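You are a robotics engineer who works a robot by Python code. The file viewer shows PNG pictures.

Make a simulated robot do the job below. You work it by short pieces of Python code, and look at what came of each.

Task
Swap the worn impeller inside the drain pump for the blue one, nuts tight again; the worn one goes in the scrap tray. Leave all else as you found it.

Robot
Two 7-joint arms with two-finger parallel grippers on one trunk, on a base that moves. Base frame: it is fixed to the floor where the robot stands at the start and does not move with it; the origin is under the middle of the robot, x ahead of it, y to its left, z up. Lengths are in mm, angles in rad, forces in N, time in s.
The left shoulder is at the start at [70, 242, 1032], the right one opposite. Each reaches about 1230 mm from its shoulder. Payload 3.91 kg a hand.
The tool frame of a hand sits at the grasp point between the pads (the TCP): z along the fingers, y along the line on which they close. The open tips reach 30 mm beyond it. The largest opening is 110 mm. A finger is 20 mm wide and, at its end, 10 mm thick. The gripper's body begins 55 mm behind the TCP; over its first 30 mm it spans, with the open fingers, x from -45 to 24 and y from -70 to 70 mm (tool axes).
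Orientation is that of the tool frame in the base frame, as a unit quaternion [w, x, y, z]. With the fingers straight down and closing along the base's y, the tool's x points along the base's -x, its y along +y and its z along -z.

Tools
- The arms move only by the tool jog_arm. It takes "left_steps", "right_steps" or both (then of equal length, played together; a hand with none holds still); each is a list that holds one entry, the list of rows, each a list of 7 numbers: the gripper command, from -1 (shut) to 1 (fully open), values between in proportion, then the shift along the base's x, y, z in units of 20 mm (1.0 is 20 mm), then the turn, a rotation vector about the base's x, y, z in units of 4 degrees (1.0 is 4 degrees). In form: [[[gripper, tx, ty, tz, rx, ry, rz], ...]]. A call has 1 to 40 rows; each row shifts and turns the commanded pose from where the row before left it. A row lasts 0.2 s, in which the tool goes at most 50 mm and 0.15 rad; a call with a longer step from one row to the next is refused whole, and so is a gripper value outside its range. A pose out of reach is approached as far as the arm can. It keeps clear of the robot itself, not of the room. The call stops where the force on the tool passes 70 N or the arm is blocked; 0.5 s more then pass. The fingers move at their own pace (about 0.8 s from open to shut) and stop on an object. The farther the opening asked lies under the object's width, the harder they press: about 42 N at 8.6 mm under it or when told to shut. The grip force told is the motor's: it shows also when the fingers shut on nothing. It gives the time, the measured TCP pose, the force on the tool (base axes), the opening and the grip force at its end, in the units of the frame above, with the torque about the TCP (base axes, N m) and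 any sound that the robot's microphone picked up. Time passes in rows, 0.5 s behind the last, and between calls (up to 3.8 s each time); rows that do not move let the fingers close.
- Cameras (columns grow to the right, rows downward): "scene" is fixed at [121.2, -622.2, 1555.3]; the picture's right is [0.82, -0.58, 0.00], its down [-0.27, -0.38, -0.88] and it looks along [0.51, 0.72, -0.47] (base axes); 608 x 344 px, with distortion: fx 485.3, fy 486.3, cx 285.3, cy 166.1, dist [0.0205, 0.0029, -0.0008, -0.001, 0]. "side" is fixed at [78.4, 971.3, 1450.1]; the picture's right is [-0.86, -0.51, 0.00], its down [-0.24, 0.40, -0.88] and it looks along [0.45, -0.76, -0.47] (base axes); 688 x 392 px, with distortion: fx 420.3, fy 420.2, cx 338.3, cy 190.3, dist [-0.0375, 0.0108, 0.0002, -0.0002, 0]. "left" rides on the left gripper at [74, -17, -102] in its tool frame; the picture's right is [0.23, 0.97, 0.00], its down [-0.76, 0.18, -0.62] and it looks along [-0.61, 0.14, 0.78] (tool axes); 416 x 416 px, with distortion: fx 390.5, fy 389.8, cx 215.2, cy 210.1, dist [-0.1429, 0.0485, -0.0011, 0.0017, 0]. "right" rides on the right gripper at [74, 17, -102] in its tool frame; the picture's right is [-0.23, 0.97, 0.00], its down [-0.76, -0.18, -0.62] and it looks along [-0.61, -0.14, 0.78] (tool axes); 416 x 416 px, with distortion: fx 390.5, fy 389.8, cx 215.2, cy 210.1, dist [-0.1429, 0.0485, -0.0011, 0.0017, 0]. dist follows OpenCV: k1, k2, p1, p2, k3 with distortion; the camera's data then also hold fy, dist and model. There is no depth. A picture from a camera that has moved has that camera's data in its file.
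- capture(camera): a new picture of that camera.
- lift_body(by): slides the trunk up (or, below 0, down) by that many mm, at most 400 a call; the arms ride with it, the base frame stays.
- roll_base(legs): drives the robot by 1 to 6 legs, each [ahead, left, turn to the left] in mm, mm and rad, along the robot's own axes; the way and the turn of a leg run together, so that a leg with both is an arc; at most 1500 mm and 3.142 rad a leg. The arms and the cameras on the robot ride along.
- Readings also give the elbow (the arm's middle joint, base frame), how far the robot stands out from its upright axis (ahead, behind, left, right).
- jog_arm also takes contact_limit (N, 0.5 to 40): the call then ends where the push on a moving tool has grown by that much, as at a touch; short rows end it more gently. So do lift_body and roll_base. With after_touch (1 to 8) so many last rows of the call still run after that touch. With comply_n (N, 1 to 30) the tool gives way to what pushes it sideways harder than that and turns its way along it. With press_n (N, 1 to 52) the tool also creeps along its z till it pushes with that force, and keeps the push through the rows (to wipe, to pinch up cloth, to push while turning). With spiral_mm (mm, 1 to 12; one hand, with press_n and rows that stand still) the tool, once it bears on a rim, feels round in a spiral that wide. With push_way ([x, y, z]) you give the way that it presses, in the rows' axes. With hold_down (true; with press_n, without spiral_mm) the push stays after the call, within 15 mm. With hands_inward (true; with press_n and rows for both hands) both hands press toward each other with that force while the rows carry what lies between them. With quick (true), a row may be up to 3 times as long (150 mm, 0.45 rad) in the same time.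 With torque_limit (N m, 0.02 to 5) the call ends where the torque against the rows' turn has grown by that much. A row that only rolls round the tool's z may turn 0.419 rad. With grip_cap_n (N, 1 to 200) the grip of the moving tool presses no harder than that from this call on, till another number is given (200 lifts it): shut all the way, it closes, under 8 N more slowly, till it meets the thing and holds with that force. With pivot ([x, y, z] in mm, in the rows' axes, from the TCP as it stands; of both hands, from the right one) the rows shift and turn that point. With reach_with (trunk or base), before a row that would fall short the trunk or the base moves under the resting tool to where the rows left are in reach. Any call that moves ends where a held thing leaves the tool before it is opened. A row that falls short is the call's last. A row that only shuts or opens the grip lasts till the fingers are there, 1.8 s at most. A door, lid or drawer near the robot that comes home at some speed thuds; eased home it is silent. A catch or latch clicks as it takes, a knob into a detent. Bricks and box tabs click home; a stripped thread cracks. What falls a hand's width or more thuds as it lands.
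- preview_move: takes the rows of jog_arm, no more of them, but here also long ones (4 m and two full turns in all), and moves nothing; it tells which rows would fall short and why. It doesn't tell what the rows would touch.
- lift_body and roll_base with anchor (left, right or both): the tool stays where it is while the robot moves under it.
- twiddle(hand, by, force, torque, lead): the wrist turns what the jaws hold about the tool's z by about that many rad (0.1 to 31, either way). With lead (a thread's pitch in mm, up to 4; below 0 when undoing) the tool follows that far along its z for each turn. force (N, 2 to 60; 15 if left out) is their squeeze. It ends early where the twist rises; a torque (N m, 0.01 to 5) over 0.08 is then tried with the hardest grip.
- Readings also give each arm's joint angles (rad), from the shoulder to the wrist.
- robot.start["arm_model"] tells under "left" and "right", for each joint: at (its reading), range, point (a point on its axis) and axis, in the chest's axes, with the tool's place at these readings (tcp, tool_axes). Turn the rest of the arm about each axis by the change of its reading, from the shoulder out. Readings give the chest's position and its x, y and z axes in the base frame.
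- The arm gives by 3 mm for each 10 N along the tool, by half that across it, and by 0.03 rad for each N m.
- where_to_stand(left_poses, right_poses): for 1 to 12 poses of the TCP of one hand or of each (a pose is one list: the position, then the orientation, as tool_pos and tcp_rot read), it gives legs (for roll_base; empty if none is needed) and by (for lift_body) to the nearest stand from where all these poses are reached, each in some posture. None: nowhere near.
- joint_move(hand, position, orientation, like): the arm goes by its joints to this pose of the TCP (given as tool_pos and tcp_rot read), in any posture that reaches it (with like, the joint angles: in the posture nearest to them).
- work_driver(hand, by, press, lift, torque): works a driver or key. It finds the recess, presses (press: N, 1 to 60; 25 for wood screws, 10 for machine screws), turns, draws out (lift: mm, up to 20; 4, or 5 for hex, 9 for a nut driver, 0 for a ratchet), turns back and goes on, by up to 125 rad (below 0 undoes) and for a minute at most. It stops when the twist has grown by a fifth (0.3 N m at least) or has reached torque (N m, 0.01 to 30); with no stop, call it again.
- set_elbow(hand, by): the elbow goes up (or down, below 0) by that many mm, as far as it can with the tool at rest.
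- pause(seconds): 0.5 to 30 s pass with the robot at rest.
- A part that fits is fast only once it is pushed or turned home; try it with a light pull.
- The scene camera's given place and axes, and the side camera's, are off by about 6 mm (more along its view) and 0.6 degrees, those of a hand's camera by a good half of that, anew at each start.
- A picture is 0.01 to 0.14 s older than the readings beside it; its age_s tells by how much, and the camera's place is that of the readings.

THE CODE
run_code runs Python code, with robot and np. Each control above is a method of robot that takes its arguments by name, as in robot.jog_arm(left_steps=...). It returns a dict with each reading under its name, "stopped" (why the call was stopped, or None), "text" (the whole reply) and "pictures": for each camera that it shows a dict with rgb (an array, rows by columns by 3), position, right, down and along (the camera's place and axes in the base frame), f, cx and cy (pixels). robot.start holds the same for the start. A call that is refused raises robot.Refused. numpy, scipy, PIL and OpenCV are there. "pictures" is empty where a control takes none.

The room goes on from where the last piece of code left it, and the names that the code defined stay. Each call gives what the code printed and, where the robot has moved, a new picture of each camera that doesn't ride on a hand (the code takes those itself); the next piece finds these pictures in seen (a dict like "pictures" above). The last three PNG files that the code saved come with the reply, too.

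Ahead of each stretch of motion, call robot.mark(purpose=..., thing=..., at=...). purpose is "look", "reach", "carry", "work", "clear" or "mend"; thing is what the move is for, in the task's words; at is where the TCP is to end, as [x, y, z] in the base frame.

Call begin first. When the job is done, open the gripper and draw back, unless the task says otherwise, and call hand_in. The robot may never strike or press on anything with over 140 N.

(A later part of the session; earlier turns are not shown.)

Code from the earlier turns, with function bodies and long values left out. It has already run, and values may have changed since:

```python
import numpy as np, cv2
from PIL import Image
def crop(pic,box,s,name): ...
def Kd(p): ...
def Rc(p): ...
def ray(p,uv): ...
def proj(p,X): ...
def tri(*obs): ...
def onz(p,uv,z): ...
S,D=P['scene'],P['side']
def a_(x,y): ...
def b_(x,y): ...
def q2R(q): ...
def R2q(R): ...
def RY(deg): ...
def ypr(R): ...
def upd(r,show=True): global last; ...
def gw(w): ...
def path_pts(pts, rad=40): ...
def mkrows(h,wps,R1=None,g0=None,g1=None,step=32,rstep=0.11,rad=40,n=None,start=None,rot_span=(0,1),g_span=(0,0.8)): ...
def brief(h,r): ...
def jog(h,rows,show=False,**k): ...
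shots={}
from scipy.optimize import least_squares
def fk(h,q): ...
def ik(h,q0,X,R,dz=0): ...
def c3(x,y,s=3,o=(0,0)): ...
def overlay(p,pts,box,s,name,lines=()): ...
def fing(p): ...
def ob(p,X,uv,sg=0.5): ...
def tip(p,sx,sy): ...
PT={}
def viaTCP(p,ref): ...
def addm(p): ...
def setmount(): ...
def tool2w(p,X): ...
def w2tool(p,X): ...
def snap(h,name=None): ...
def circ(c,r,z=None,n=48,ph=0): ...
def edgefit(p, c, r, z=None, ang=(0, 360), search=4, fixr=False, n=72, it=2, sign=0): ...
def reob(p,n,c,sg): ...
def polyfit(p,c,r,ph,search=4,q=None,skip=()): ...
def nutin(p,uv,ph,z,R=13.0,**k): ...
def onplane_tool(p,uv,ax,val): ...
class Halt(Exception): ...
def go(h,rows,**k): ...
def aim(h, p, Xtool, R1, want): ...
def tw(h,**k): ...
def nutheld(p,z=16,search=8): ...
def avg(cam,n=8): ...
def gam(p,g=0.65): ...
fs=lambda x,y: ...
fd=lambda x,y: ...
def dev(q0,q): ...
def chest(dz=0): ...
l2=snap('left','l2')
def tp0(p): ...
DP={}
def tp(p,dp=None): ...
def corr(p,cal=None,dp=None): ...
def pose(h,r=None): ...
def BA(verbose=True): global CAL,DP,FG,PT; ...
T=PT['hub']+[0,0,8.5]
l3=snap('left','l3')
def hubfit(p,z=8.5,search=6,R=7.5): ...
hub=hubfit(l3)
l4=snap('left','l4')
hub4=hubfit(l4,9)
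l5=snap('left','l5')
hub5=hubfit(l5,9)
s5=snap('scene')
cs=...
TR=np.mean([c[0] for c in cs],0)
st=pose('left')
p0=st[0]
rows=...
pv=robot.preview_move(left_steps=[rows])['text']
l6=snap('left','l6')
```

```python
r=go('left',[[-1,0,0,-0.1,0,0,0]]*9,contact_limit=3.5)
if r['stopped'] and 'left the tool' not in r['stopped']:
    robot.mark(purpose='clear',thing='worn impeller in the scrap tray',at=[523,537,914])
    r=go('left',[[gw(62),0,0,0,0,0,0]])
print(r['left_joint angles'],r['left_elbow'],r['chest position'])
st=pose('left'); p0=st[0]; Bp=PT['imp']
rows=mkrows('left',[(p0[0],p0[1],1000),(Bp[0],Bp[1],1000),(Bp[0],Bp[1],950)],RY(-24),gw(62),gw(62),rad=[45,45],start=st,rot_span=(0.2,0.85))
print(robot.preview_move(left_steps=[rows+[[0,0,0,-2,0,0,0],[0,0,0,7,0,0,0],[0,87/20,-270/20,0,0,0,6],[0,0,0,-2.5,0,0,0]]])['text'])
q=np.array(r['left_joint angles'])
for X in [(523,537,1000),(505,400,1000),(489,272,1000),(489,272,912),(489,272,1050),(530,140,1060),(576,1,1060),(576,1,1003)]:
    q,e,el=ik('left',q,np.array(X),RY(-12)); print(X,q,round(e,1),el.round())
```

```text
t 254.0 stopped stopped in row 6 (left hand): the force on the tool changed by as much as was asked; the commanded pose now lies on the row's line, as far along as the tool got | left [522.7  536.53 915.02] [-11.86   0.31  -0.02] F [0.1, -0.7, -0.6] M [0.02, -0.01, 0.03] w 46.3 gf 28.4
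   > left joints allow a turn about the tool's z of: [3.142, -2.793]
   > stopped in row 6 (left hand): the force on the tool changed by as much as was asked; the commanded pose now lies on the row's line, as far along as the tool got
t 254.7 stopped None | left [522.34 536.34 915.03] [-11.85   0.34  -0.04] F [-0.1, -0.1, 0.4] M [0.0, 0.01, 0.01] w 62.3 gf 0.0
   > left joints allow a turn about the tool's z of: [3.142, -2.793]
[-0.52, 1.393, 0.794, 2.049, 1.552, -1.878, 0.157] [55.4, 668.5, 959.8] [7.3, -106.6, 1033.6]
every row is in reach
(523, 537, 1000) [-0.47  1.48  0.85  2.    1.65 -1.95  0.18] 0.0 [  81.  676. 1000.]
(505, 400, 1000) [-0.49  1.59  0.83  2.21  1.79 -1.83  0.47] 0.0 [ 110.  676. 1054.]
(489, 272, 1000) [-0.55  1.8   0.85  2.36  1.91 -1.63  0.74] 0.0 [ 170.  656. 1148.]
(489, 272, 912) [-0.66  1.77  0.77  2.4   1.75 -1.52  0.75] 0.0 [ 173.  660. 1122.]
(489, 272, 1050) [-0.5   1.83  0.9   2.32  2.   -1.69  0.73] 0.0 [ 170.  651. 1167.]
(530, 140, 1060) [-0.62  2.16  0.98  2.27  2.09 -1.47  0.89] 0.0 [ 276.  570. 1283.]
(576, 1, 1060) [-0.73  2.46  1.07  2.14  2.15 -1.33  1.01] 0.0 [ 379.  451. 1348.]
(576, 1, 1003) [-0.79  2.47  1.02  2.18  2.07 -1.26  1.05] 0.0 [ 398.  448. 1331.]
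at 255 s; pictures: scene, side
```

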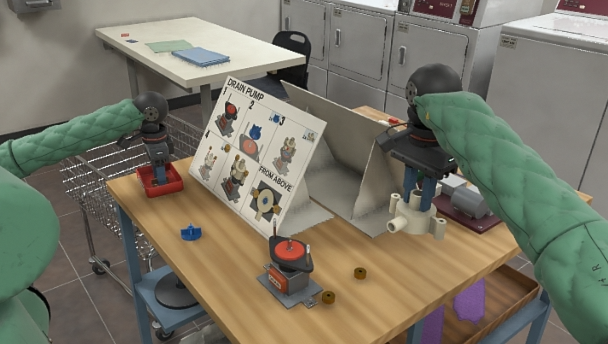

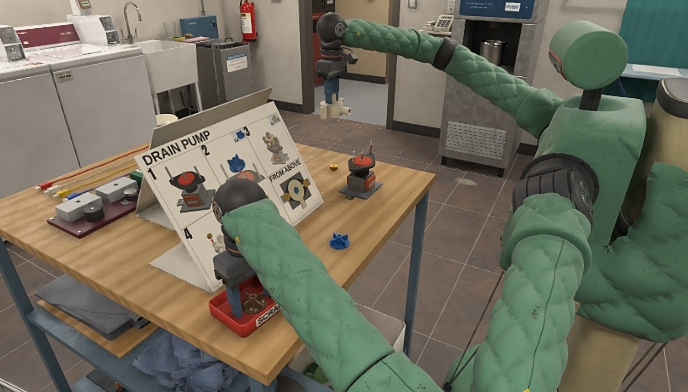

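```python
robot.mark(purpose='reach',thing='blue impeller',at=[489,272,912])
r=go('left',rows); print(r['left_joint angles'],r['left_elbow'])
l7=snap('left','l7'); q=corr(l7)
hub=edgefit(l7,PT['imp'],7.45,search=6); hub=edgefit(l7,hub[0],7.45,search=2); print(hub,w2tool(l7,hub[0]))
overlay(corr(gam(l7,.75)),[PT['imp']],(130,40,300,200),8,'a.png',[circ(hub[0],hub[1])])
```

```text
t 258.1 stopped None | left [489.84 273.42 950.24] [-24.19  -0.32  -0.28] F [-0.2, 0.3, -0.3] M [-0.01, 0.0, 0.01] w 62.3 gf 0.0
   > left joints allow a turn about the tool's z of: [3.491, -2.443]
[-0.553, 1.765, 0.766, 2.402, 1.822, -1.574, 0.531] [160.4, 657.6, 1129.3]
(array([489.98, 271.13, 902.25]), 6.9, 0.16, 18) [-0.72 -1.93 47.99]
at 258 s; pictures: scene, side, a.png
```

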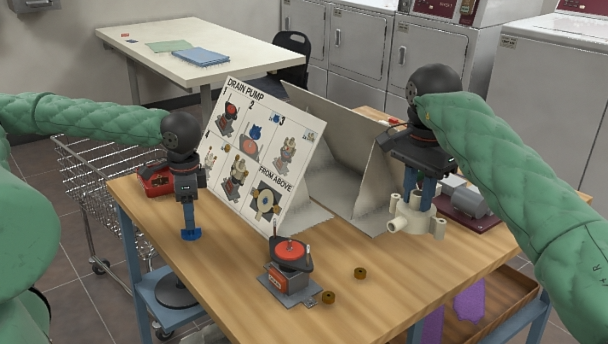

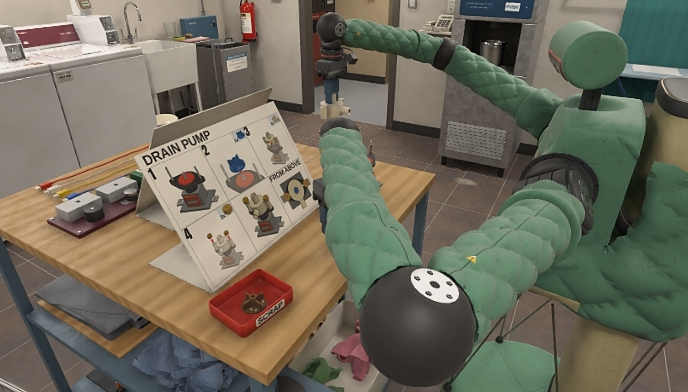

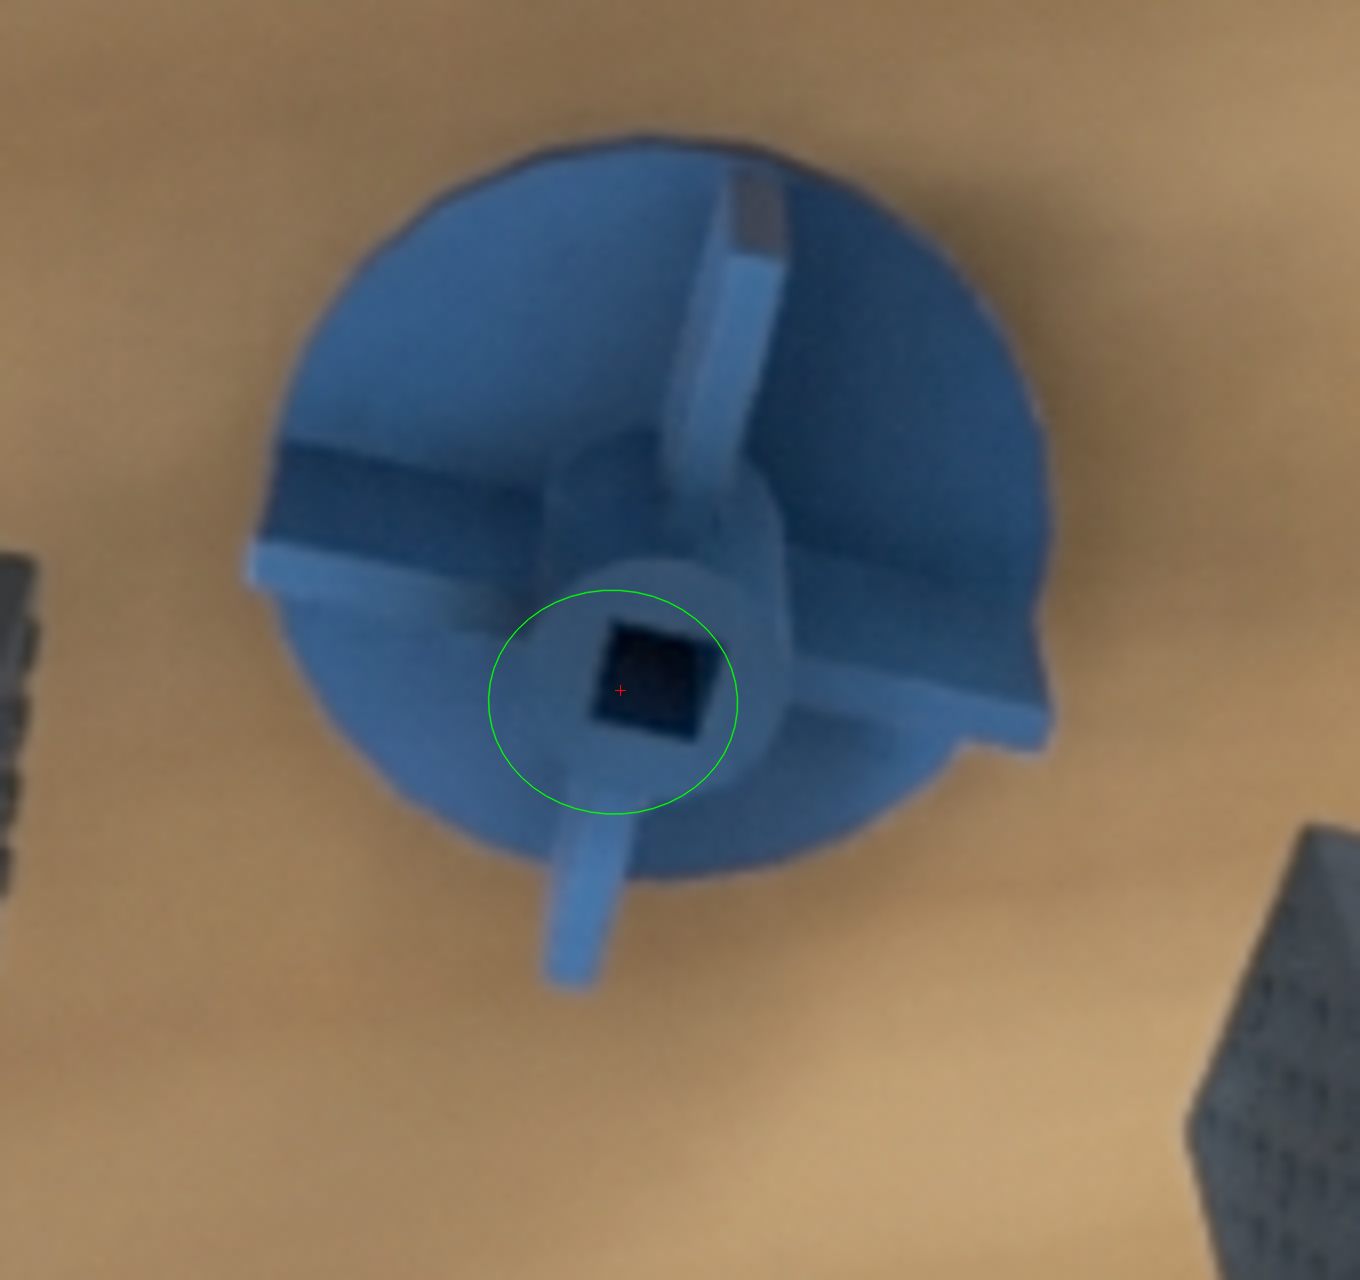

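```python
def imp_pts(c,yaw,Rv,dv):
    a=np.radians(yaw+np.array([-90,90,180,0])); return np.vstack([np.c_[c[0]+Rv*np.cos(a),c[1]+Rv*np.sin(a),np.full(4,c[2]-dv)],[c]])
u2=np.array([c3(*u,10,(150,20)) for u in [(212,718),(1085,893),(753,367),(563,1195),(655,836)]])
s=least_squares(lambda x:(proj(corr(l2),imp_pts([x[0],x[1],PT['hub'][2]],*x[2:]))-u2).ravel(),[576,1,0,23,3]); print(s.x,abs(s.fun).max()); RV,DV=s.x[3:]
def impfit(p,u,c0,yaw0):
    s=least_squares(lambda x:(proj(corr(p),imp_pts(x[:3],x[3],RV,DV))-u).ravel(),[*c0,yaw0]); print('imp',s.x,'tool',w2tool(p,s.x[:3]),'res',abs(s.fun).max().round(2)); return s.x
impfit(l3,np.array([c3(*u,4) for u in [(581,647),(1065,737),(889,463),(781,876),(829,714)]]),PT['hub'],0)
xb=impfit(l7,np.array([c3(*u,8,(130,40)) for u in [(250,562),(1050,731),(756,257),(570,990),(655,681)]]),PT['imp'],-24)
X=onz(corr(l7),c3(655,681,8,(130,40)),902.5); print(X,w2tool(l7,X))
for p,c,z in ((l2,PT['hub'],PT['hub'][2]-20),(l7,X,882.5)): print(edgefit(p,[*c[:2],z],24,search=4))
```

```text
[576.11   1.43   0.66  23.3    4.04] 0.2584532365990242
imp [575.91   0.96 994.61   1.26] tool [-1.52 -1.03  9.19] res 0.79
imp [489.5  273.66 901.23 -24.39] tool [ 0.75  0.19 49.  ] res 0.27
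[488.93 273.74 902.5 ] [ 1.3   0.03 47.73]
(array([576.09,   1.4 , 974.72]), 24.18, 0.16, 63)
(array([489.11, 273.66, 882.5 ]), 23.96, 0.18, 66)
at 258 s; pictures: none, as the robot has not moved
```

```python
st=tp(l7); R1=RY(xb[3]); T=xb[:3]-R1.apply([0.4,-0.1,9.7])
r=go('left',mkrows('left',[T],R1,gw(62),gw(56),step=12,start=st))
l8=snap('left','l8')
def holefit(p,z,thr=None):
    q=corr(p); W=tool2w(p,[0.4,0,z]); u=proj(q,W)[0].round().astype(int); s=8
    g=cv2.resize(p['rgb'][u[1]-16:u[1]+17,u[0]-16:u[0]+17].astype(np.float32).sum(2),None,fx=s,fy=s,interpolation=cv2.INTER_CUBIC)
    t=(np.percentile(g,12)+np.percentile(g,65))/2; m=(g<t).astype(np.uint8); n,lab,stt,cen=cv2.connectedComponentsWithStats(m); k=lab[16*s,16*s] or 1+stt[1:,4].argmax()
    cnt=max(cv2.findContours((lab==k).astype(np.uint8),cv2.RETR_EXTERNAL,cv2.CHAIN_APPROX_NONE)[0],key=len)[::4,0]
    E=np.array([onplane_tool(p,c3(*c,s,(u[0]-16,u[1]-16)),2,z)[:2] for c in cnt],np.float32); return cv2.minAreaRect(E)
hf=holefit(l8,9.7); print(hf)
overlay(corr(gam(l8,.75)),[],(80,70,340,250),5,'a.png',fing(l8))
if abs(hf[0][1])<1.5 and abs(hf[0][0])<2.5 and 5<hf[1][0]<7.5:
    r=go('left',[[-1,0,0,0,0,0,0]],grip_cap_n=34)
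    l9=snap('left','l9'); print(holefit(l9,9.7))
    Image.fromarray(np.hstack([gam(p,.75)['rgb'][75:235,135:295] for p in (l4,l9)])).resize((1600,800),Image.BICUBIC).save('a.png')
```

```text
t 259.4 stopped None | left [489.84 272.77 912.82] [-24.24  -0.08   0.31] F [-0.4, 0.1, 0.2] M [0.0, 0.0, 0.0] w 56.4 gf 0.1
   > left joints allow a turn about the tool's z of: [3.491, -2.443]
((1.8793386220932007, 0.019194364547729492), (6.338418006896973, 6.431188106536865), 0.5021969676017761)
t 260.4 stopped None | left [489.44 272.52 912.63] [-24.23  -0.01   0.13] F [-0.1, 0.8, 0.7] M [-0.01, 0.0, 0.01] w 46.3 gf 32.1
   > left joints allow a turn about the tool's z of: [3.491, -2.443]
((0.7990818023681641, -0.18026208877563477), (6.397836685180664, 6.431182384490967), 0.4976003170013428)
at 260 s; pictures: scene, side, a.png
```

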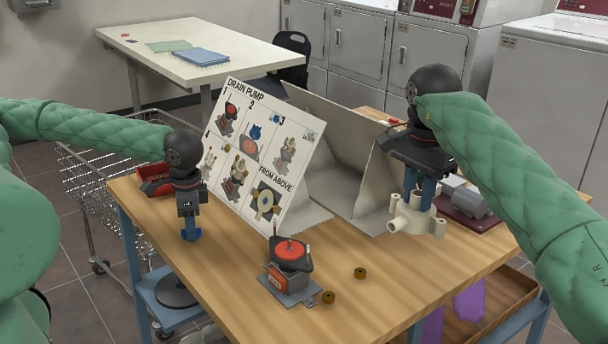

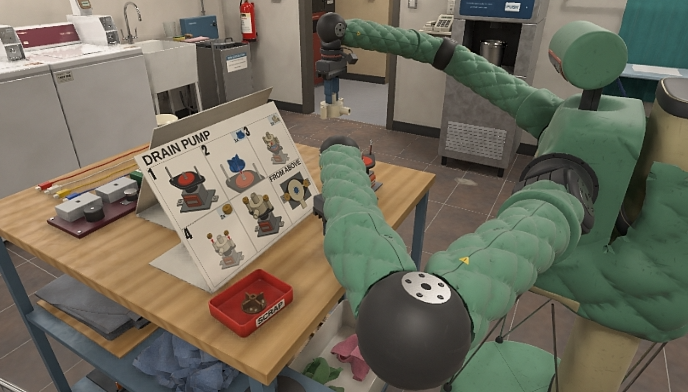

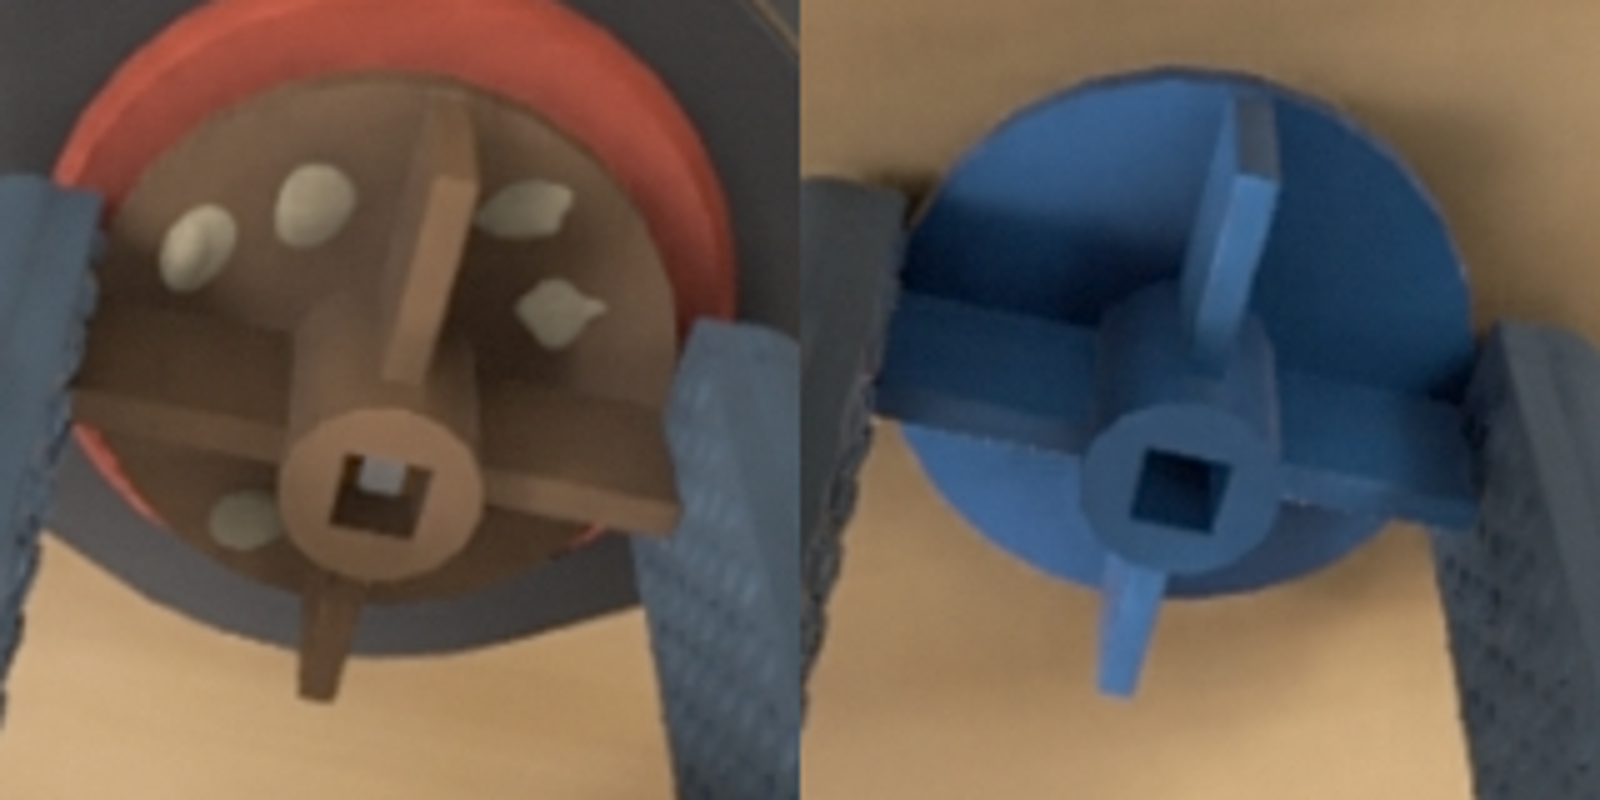

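```python
robot.mark(purpose='carry',thing='blue impeller, onto the pump shaft',at=[576.7,1.5,1004])
st=pose('left'); p0=st[0]
rows=mkrows('left',[(p0[0],p0[1],1105),(576.5,1.5,1100)],RY(1.1),-1,-1,rad=150,step=32,start=st,rot_span=(0.15,0.9))
pv=robot.preview_move(left_steps=[rows])['text']; assert pv.startswith('every'),pv
r=go('left',rows); print(r['left_joint angles'])
l10=snap('left','l10'); print(holefit(l10,9.7))
overlay(corr(gam(l10,.75)),[PT[k] for k in('studL','studR','boltL','boltR')]+[PT['hub']-[0,0,3]],(80,0,350,180),6,'a.png')
```

```text
t 264.4 stopped None | left [ 577.87    1.71 1099.14] [ 1.11 -0.08  0.13] F [0.2, 0.1, 0.9] M [0.03, 0.0, 0.0] w 46.3 gf 32.6
   > left joints allow a turn about the tool's z of: [4.363, -1.92]
[-0.653, 2.459, 1.063, 2.119, 2.22, -1.368, 1.204]
((0.6651780605316162, -0.17126226425170898), (6.269566059112549, 6.438712120056152), 89.93186950683594)
at 264 s; pictures: scene, side, a.png
```

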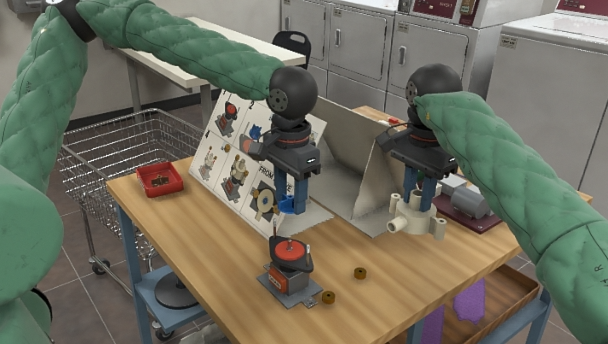

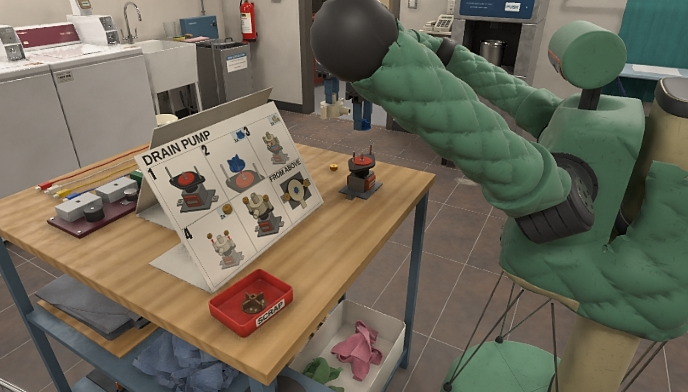

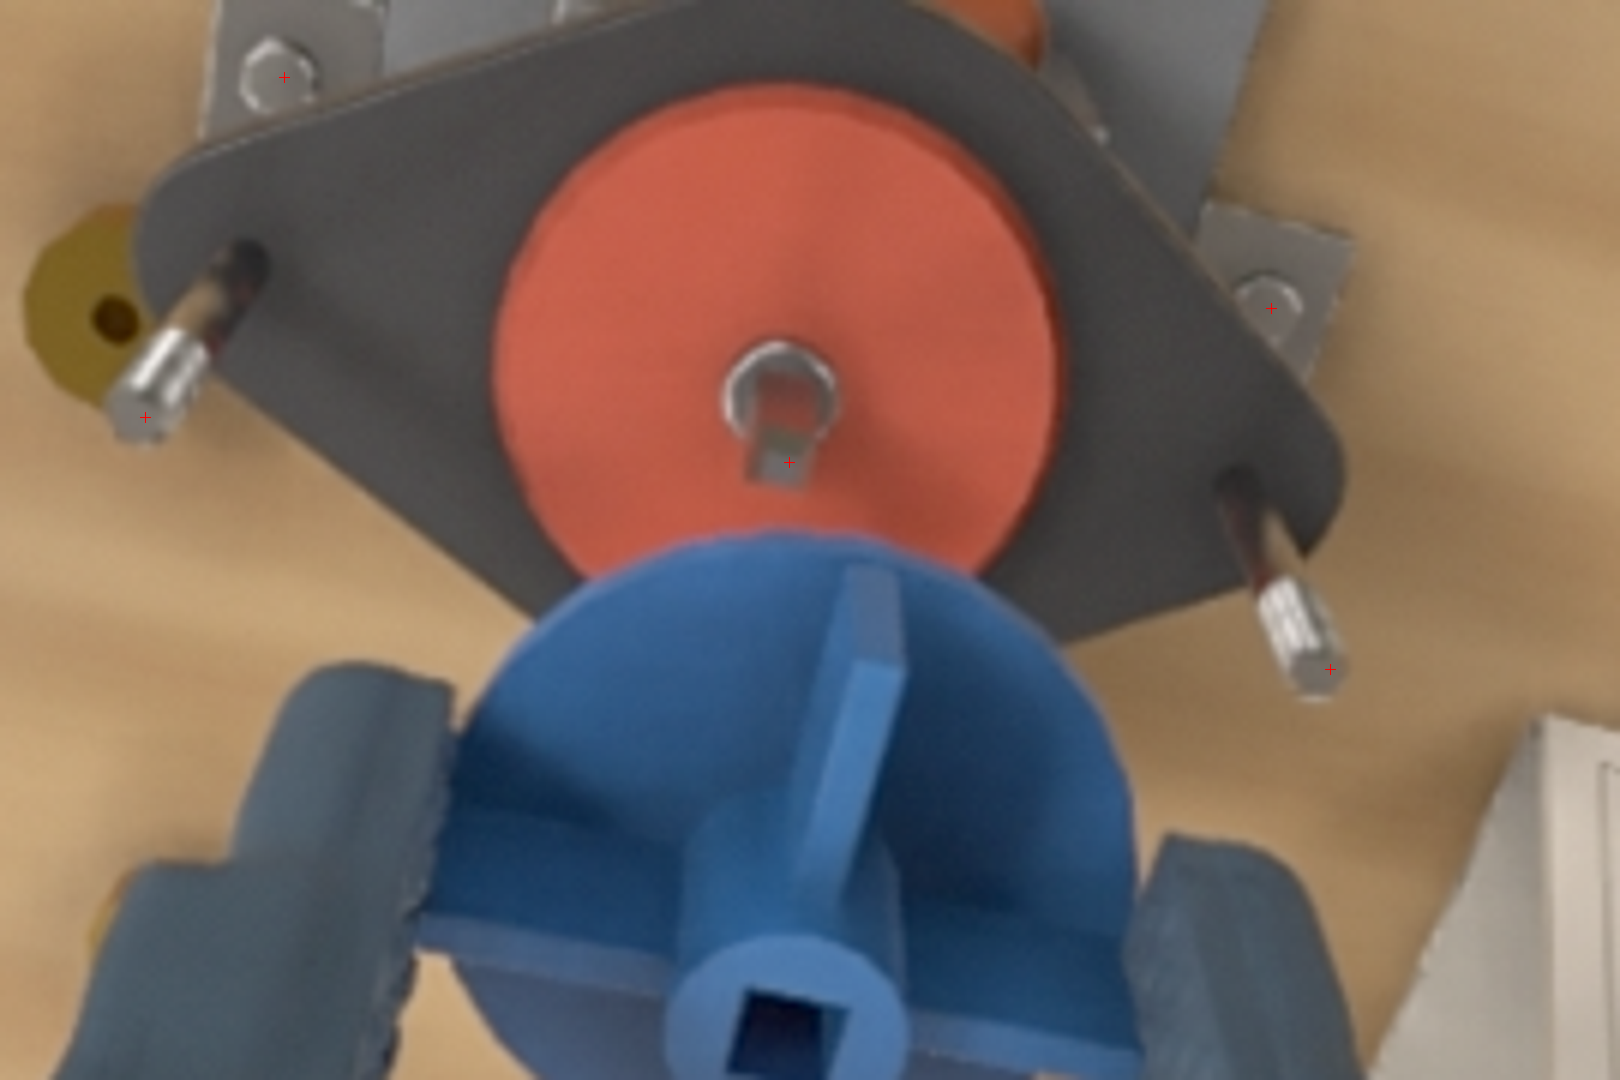

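```python
def locate(p,obs,verbose=True):
    # correct this shot's pose from known pump landmarks
    k=id(p['tcp']); sg=np.array([3,3,3,.0015,.0015,.0015])
    f=lambda d:np.r_[np.concatenate([(proj(corr(p,None,{k:d}),PT[n])[0]-uv)/0.4 for n,uv in obs.items()]),d/sg]
    s=least_squares(f,np.zeros(6),x_scale=sg); DP[k]=s.x
    if verbose: print('located',tp(p)[0],ypr(tp(p)[1]),'corr',s.x[:3],'res px',(abs(s.fun[:-6]).max()*.4).round(2))
    return tp(p)
LM={}
LM['l10']={n:np.array(c3(*uv,6,(80,0))) for n,uv in dict(studR=(136,417),studL=(1320,674),boltR=(278,77),boltL=(1268,309)).items()}
LM['l4']={n:np.array(c3(*uv,2)) for n,uv in dict(studR=(79,343),studL=(701,456),boltR=(197,99),boltL=(636,196)).items()}
LM['l5']={n:np.array(c3(*uv,2)) for n,uv in dict(studR=(121.5,266),studL=(652,362),boltR=(214,77),boltL=(612,168)).items()}
for n in LM: locate(shots[n],LM[n])
st=tp(l10); seatL=tp(l4)
r=go('left',mkrows('left',[seatL[0]+[0,0,26]],seatL[1],-1,-1,step=16,start=st))
l11=snap('left','l11')
def track(p0,p1,obs,win=6,srch=7):
    out={}; s=6
    for n,uv in obs.items():
        g=uv+proj(corr(p1),PT[n])[0]-proj(corr(p0),PT[n])[0]
        def patch(p,c,w):
            t=np.arange(-w*s,w*s+1)/s; X,Y=np.meshgrid(c[0]+t,c[1]+t); return cv2.remap(p['rgb'].astype(np.float32),X.astype(np.float32),Y.astype(np.float32),cv2.INTER_CUBIC,borderMode=cv2.BORDER_REPLICATE)
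        m=cv2.matchTemplate(patch(p1,g,win+srch),patch(p0,uv,win),cv2.TM_CCOEFF_NORMED); _,v,_,loc=cv2.minMaxLoc(m)
        out[n]=g+np.array(loc)/s-srch; print('   ',n,out[n],round(v,2))
    return out
LM['l11']=track(l5,l11,LM['l5'],win=8); locate(l11,LM['l11'])
tiles=[]
for n in ('l4','l5','l11'):
    row=[]
    for k,uv in LM[n].items():
        u=np.round(uv).astype(int); row.append(overlay(corr(gam(shots[n],.8)),[PT[k]],(u[0]-15,u[1]-15,u[0]+15,u[1]+15),10,None))
    tiles.append(np.hstack(row))
Image.fromarray(np.vstack(tiles)).save('a.png')
for p in (l4,l5,l10,l11): print(edgefit(p,[576.1,1.44,966.5],29,search=3,ang=(115,245),fixr=True))
```

```text
located [ 577.54    2.5  1098.77] [ 1.16 -0.11  0.08] corr [-0.32  0.8  -0.38] res px 0.4
located [ 577.02    1.35 1005.06] [ 1.07  0.15 -0.13] corr [1.23 1.01 1.48] res px 0.52
located [ 575.75    3.32 1033.9 ] [ 0.92  0.21 -0.21] corr [0.69 0.88 1.86] res px 1.77
t 266.1 stopped None | left [ 576.86    0.24 1032.05] [ 1.06  0.33 -0.3 ] F [0.1, -0.7, 0.2] M [0.0, -0.01, -0.03] w 46.3 gf 32.7
   > left joints allow a turn about the tool's z of: [4.363, -1.745]
    studR [ 69.64 132.25] 0.99
    studL [333.26 180.96] 0.87
    boltR [112.41  38.91] 0.93
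    boltL [310.7   84.62] 0.89
located [ 576.47    0.07 1034.34] [ 0.91  0.45 -0.32] corr [-0.39 -0.16  2.29] res px 1.48
(array([575.61,   1.36, 966.5 ]), 29.0, 0.07, 72)
(array([575.85,   1.77, 966.5 ]), 29.0, 0.08, 67)
(array([575.9 ,   1.28, 966.5 ]), 29.0, 0.06, 59)
(array([575.77,   1.73, 966.5 ]), 29.0, 0.09, 67)
at 266 s; pictures: scene, side, a.png
```

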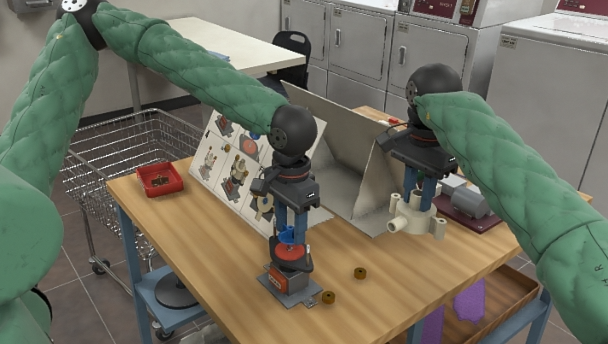

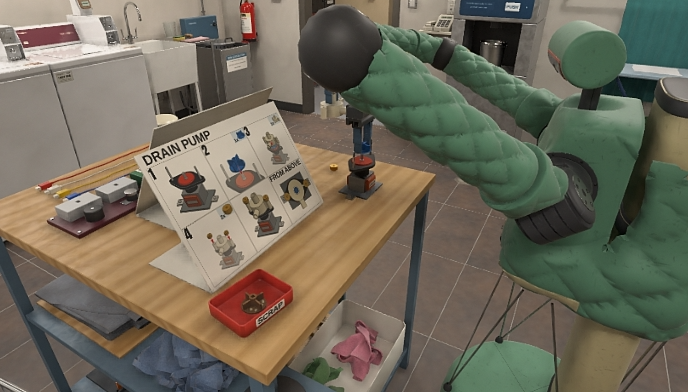

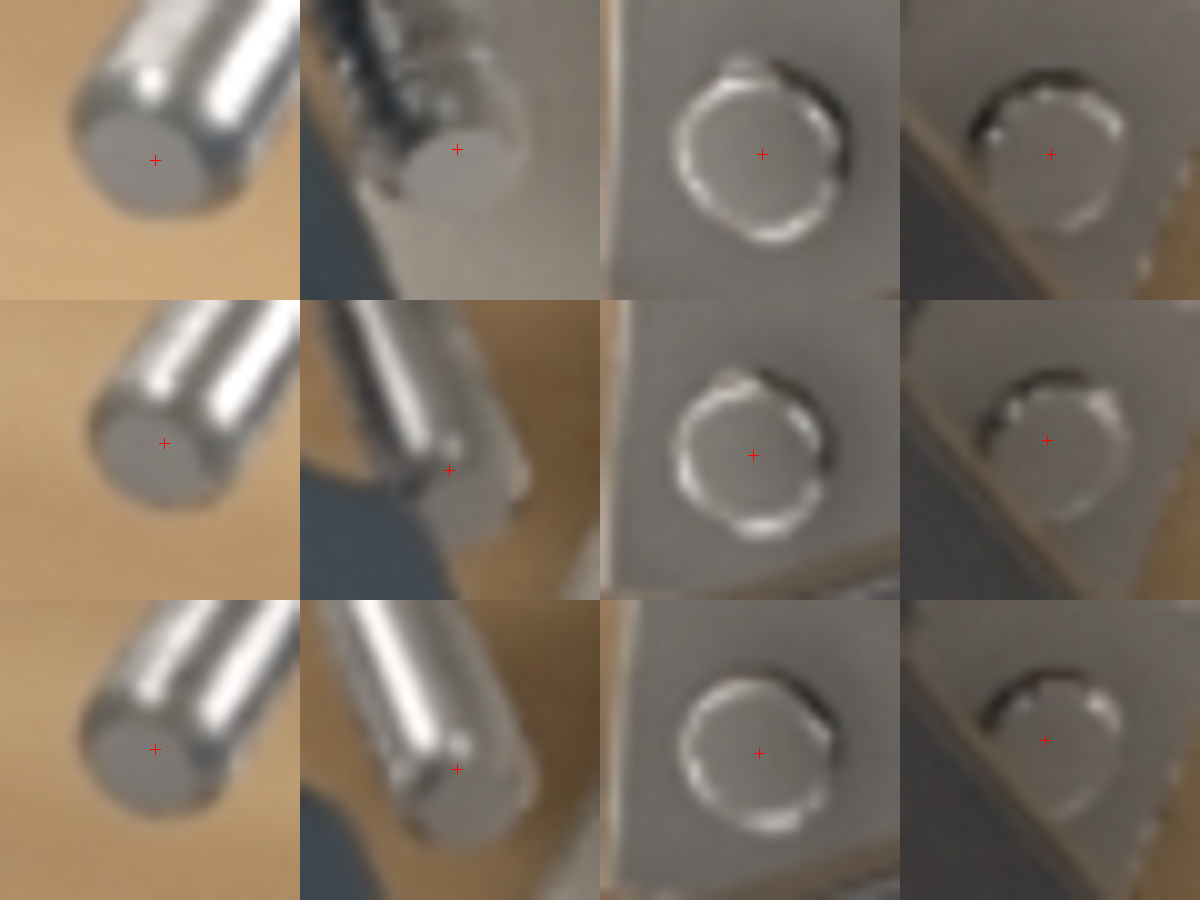

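```python
fix={'l4':[(147,163),(458,169),(759,158),(1056,161)],'l5':[(155,458),(466,507),(751,458),(1061,453)],'l11':[(147,768),(470,804),(757,755),(1057,751)]}
for n,L in fix.items():
    for k,uv in zip(list(LM[n]),L):
        u=np.round(LM[n][k]).astype(int); LM[n][k]=np.array(c3(uv[0]%300,uv[1]%300,10,(u[0]-15,u[1]-15)))
    locate(shots[n],LM[n]); print(n,'bore bottom',tool2w(shots[n],[0.74,-0.15,32]),edgefit(shots[n],[576.1,1.44,966.5],29,search=3,ang=(115,245),fixr=True))
```

```text
located [ 576.99    1.43 1004.42] [ 1.14  0.16 -0.22] corr [1.19 1.09 0.83] res px 0.51
l4 bore bottom [576.17   1.14 972.42] (array([575.4 ,   1.31, 966.5 ]), 29.0, 0.06, 72)
located [ 575.77    3.06 1031.81] [ 1.15  0.08 -0.27] corr [ 0.71  0.62 -0.23] res px 0.51
l5 bore bottom [574.99   2.74 999.81] (array([575.49,   1.27, 966.5 ]), 29.0, 0.06, 68)
located [ 576.38   -0.17 1032.42] [ 1.1   0.32 -0.34] corr [-0.48 -0.4   0.37] res px 0.29
l11 bore bottom [ 575.46   -0.53 1000.43] (array([575.38,   1.25, 966.5 ]), 29.0, 0.08, 67)
at 266 s; pictures: none, as the robot has not moved
```

```python
dR=np.degrees((tp(l4)[1]*tp(l11)[1].inv()).as_rotvec())/4; dT=tp(l4)[0]-tp(l11)[0]; print(dT,dR*4)
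rows=[[-1,dT[0]/20,dT[1]/20,-2/20,*dR]]+[[-1,0,0,-2.5/20,0,0,0]]*12
r=go('left',rows,contact_limit=7)
l12=snap('left','l12'); print(holefit(l12,9.7))
Image.fromarray(np.hstack([gam(p,.75)['rgb'][:300] for p in (l4,l12)])).resize((1664,600),Image.BICUBIC).save('a.png')
```

```text
[  0.61   1.6  -28.01] [ 0.12 -0.17  0.04]
t 269.2 stopped stopped in row 13 (left hand): the force on the tool changed by as much as was asked; the commanded pose now lies on the row's line, as far along as the tool got | left [ 577.47    1.06 1004.54] [1.21 0.07 0.17] F [-2.0, -0.1, 1.7] M [0.0, 0.0, -0.01] w 46.3 gf 31.6
   > left joints allow a turn about the tool's z of: [4.363, -1.745]
   > stopped in row 13 (left hand): the force on the tool changed by as much as was asked; the commanded pose now lies on the row's line, as far along as the tool got
((0.6239922046661377, -0.18050432205200195), (6.565498352050781, 6.487217426300049), 0.06350089609622955)
at 269 s; pictures: scene, side, a.png
```

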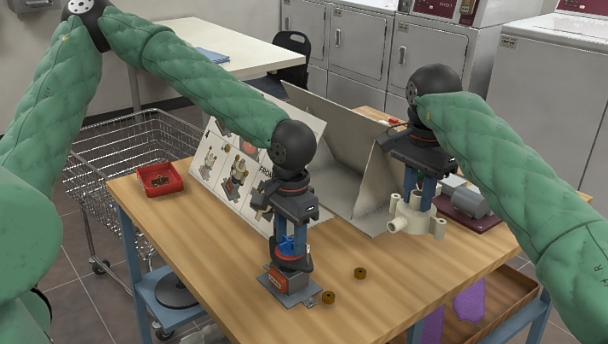

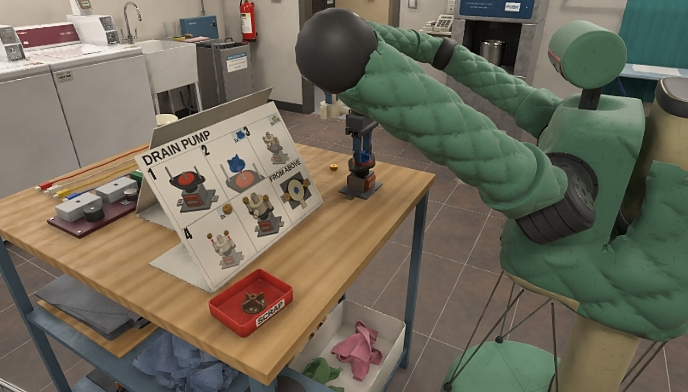

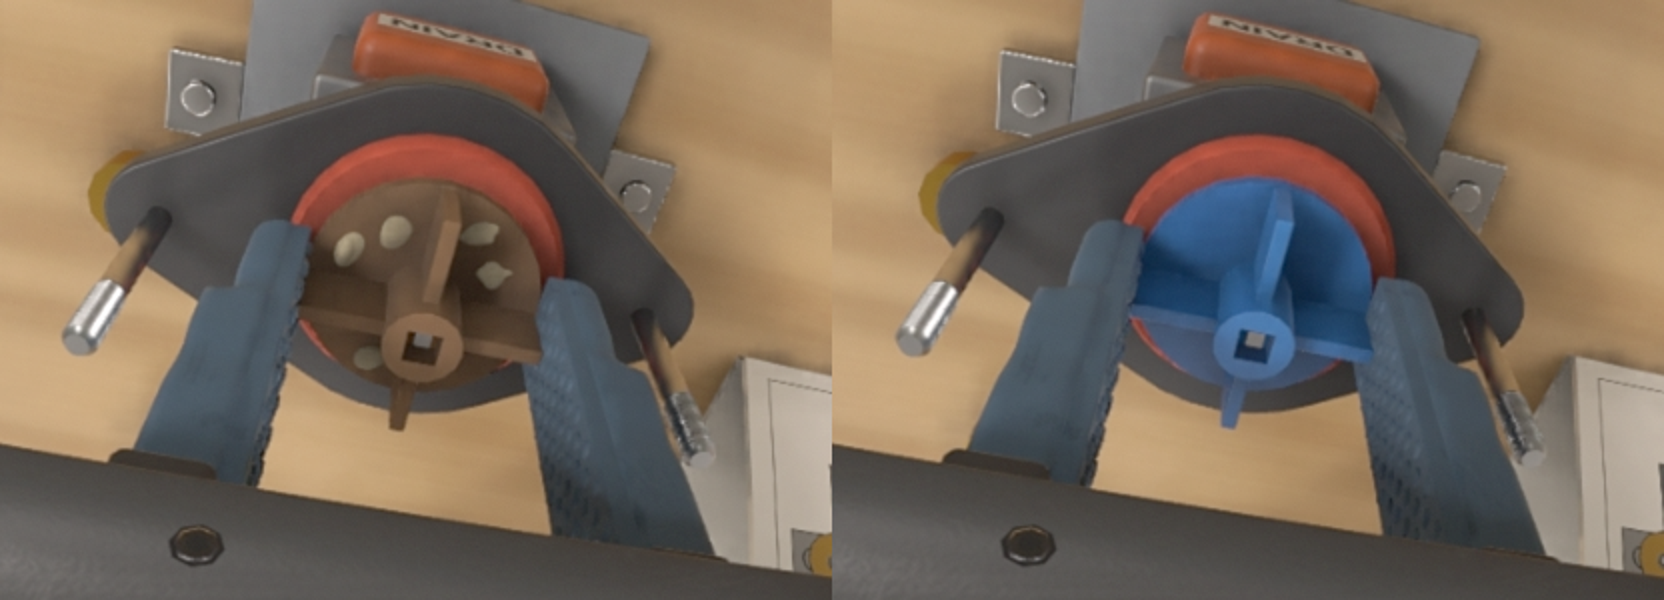

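```python
robot.mark(purpose='work',thing='press the blue impeller home',at=[577,1.4,1004])
r=go('left',[[-1,0,0,0,0,0,0]]*4,press_n=20); print(r.get('left_mean force'))
l13=snap('left','l13'); print(holefit(l13,9.7))
for n in ('l12','l13'):
    LM[n]=track(l4,shots[n],LM['l4'],win=8); locate(shots[n],LM[n])
Image.fromarray(np.hstack([gam(p,.75)['rgb'][145:200,183:238] for p in (l4,l12,l13)])).resize((1650,550),Image.BICUBIC).save('a.png')
```

```text
t 270.1 stopped None | left [ 577.58    1.12 1004.51] [1.2  0.16 0.19] F [-9.0, 2.0, 21.0] M [0.09, 0.18, 0.06] w 46.3 gf 31.7
   > left joints allow a turn about the tool's z of: [4.363, -1.745]
[-6.55, 1.17, 15.99]
((0.6127126216888428, -0.15981483459472656), (6.564435005187988, 6.477477550506592), 0.5140395164489746)
    studR [ 39.11 172.32] 0.99
    studL [350.11 228.6 ] 0.98
    boltR [97.86 49.93] 0.88
    boltL [317.   98.6] 0.85
located [ 576.7    1.2 1004.9] [1.22 0.17 0.11] corr [-0.78  0.14  0.36] res px 0.58
    studR [ 39.03 172.26] 0.99
    studL [350.13 228.5 ] 0.98
    boltR [97.66 50.23] 0.95
    boltL [316.66  98.31] 0.84
located [ 576.74    1.23 1004.91] [1.19 0.24 0.14] corr [-0.84  0.11  0.4 ] res px 0.69
at 270 s; pictures: scene, side, a.png
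```

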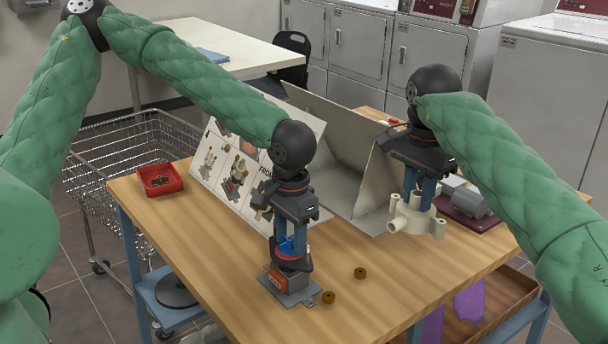

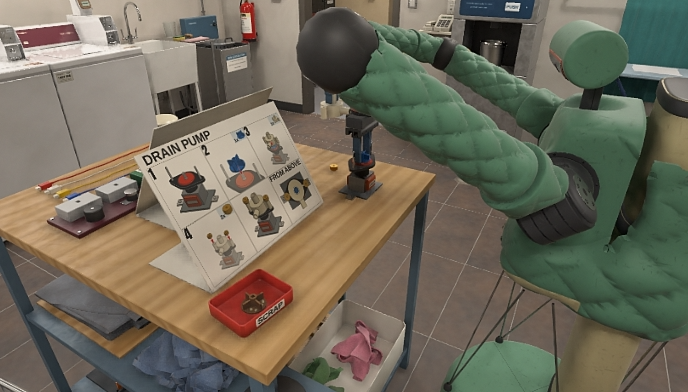

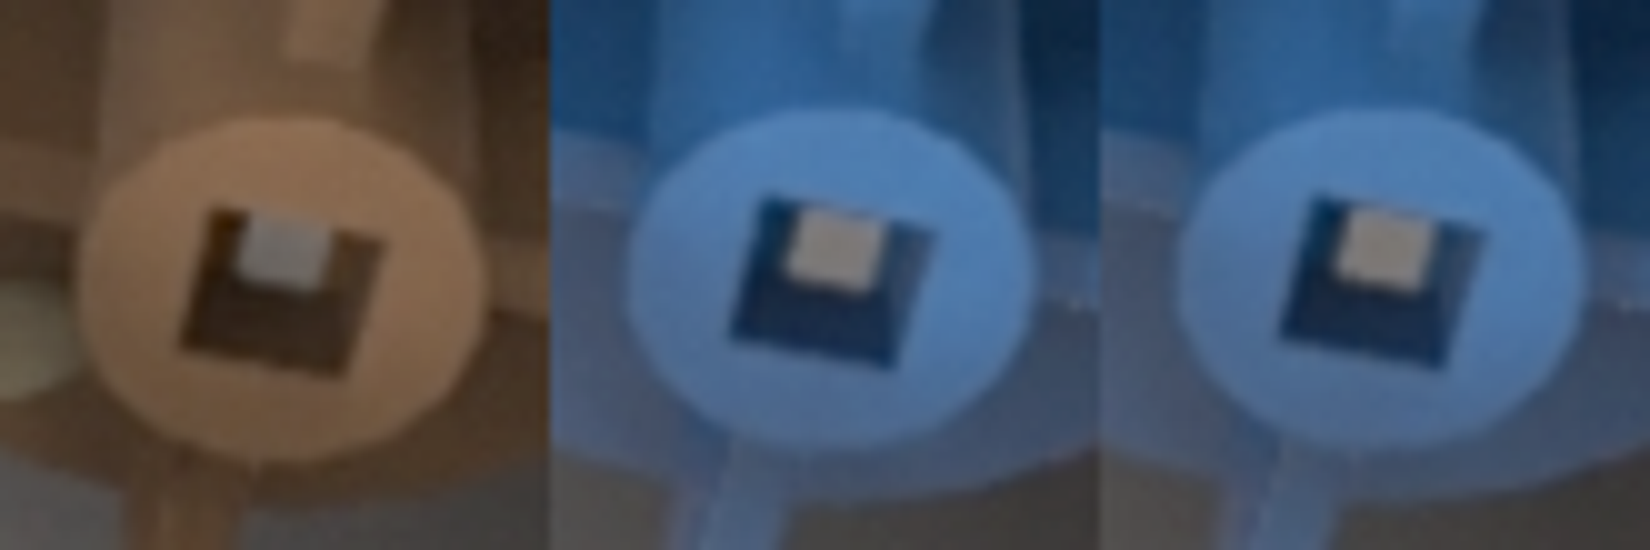

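```python
robot.mark(purpose='work',thing='check the blue impeller with a light pull',at=[577,1.4,1006])
r=go('left',[[-1,0,0,0.5/20,0,0,0]]*3+[[-1,0,0,0,0,0,0]]*3); print(r.get('left_mean force'))
l14=snap('left','l14'); LM['l14']=track(l4,l14,LM['l4'],win=8); locate(l14,LM['l14'])
Image.fromarray(np.hstack([gam(p,.75)['rgb'][145:200,183:238] for p in (l4,l13,l14)])).resize((1650,550),Image.BICUBIC).save('a.png')
```

```text
t 271.4 stopped None | left [ 577.56    1.1  1004.54] [1.19 0.17 0.18] F [-8.3, 1.8, 17.7] M [0.07, 0.17, 0.06] w 46.3 gf 31.7
   > left joints allow a turn about the tool's z of: [4.363, -1.745]
[-7.98, 1.27, 17.53]
    studR [ 38.96 172.26] 0.99
    studL [350.14 228.64] 0.98
    boltR [97.72 50.31] 0.96
    boltL [316.84  98.36] 0.83
located [ 576.75    1.24 1004.85] [1.19 0.24 0.12] corr [-0.81  0.13  0.31] res px 0.72
at 271 s; pictures: scene, side, a.png
```

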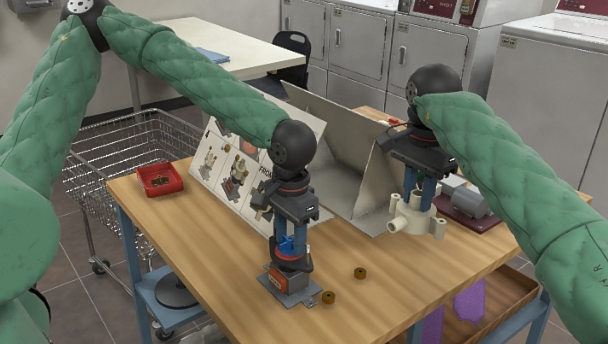

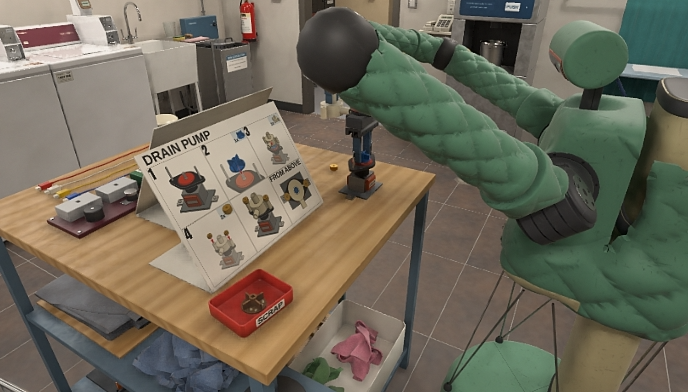

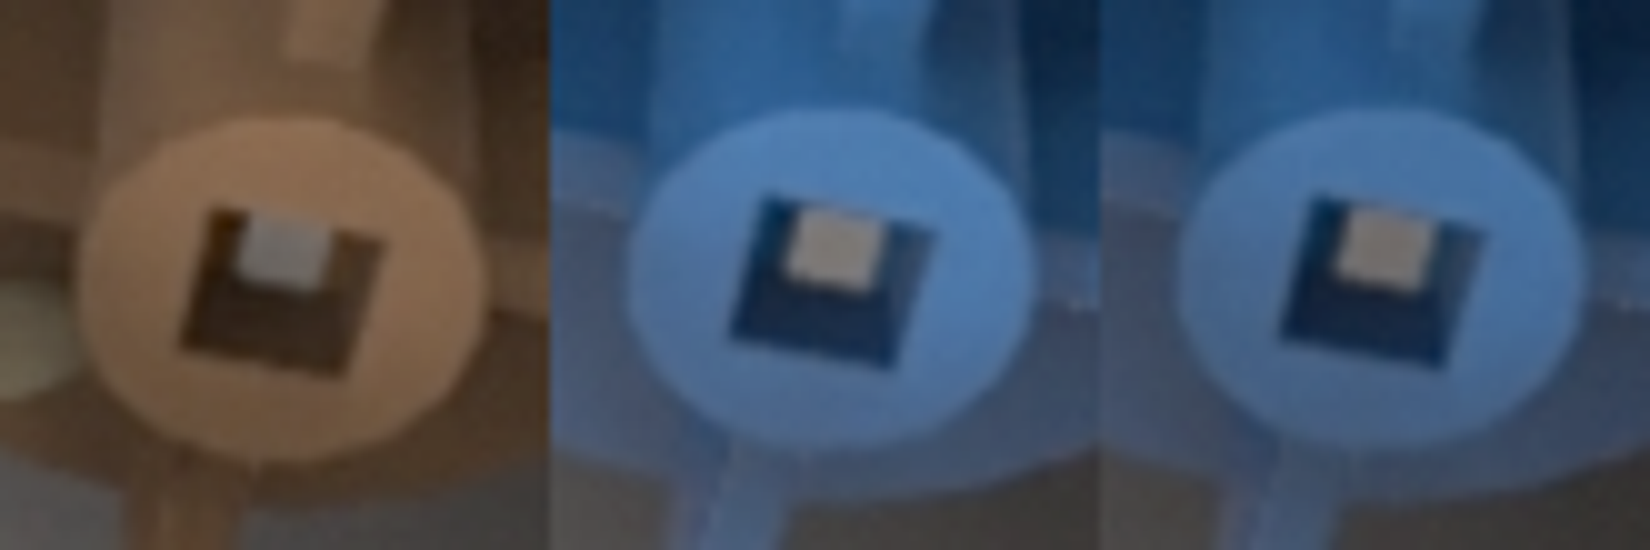

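```python
r=go('left',[[-1,0,0,d/20,0,0,0] for d in (2,2,2,1.2)]+[[-1,0,0,0,0,0,0]]*3); print(r.get('left_mean force'))
l14=snap('left','l14'); LM['l14']=track(l4,l14,LM['l4'],win=8); locate(l14,LM['l14'])
Image.fromarray(np.hstack([gam(p,.75)['rgb'][145:200,183:238] for p in (l4,l13,l14)])).resize((1650,550),Image.BICUBIC).save('a.png')
```

```text
t 272.9 stopped None | left [ 576.33    1.47 1005.31] [1.06 0.43 0.1 ] F [-7.3, -0.8, -2.1] M [0.02, 0.16, 0.05] w 46.3 gf 32.5
   > left joints allow a turn about the tool's z of: [4.363, -1.745]
[-7.22, -0.45, -2.25]
    studR [ 39.3 171. ] 1.0
    studL [349.42 227.05] 0.97
    boltR [97.76 50.39] 0.95
    boltL [316.29  98.04] 0.78
located [ 576.84    1.41 1005.51] [1.07 0.44 0.08] corr [ 0.51 -0.06  0.2 ] res px 0.46
at 273 s; pictures: scene, side, a.png
```

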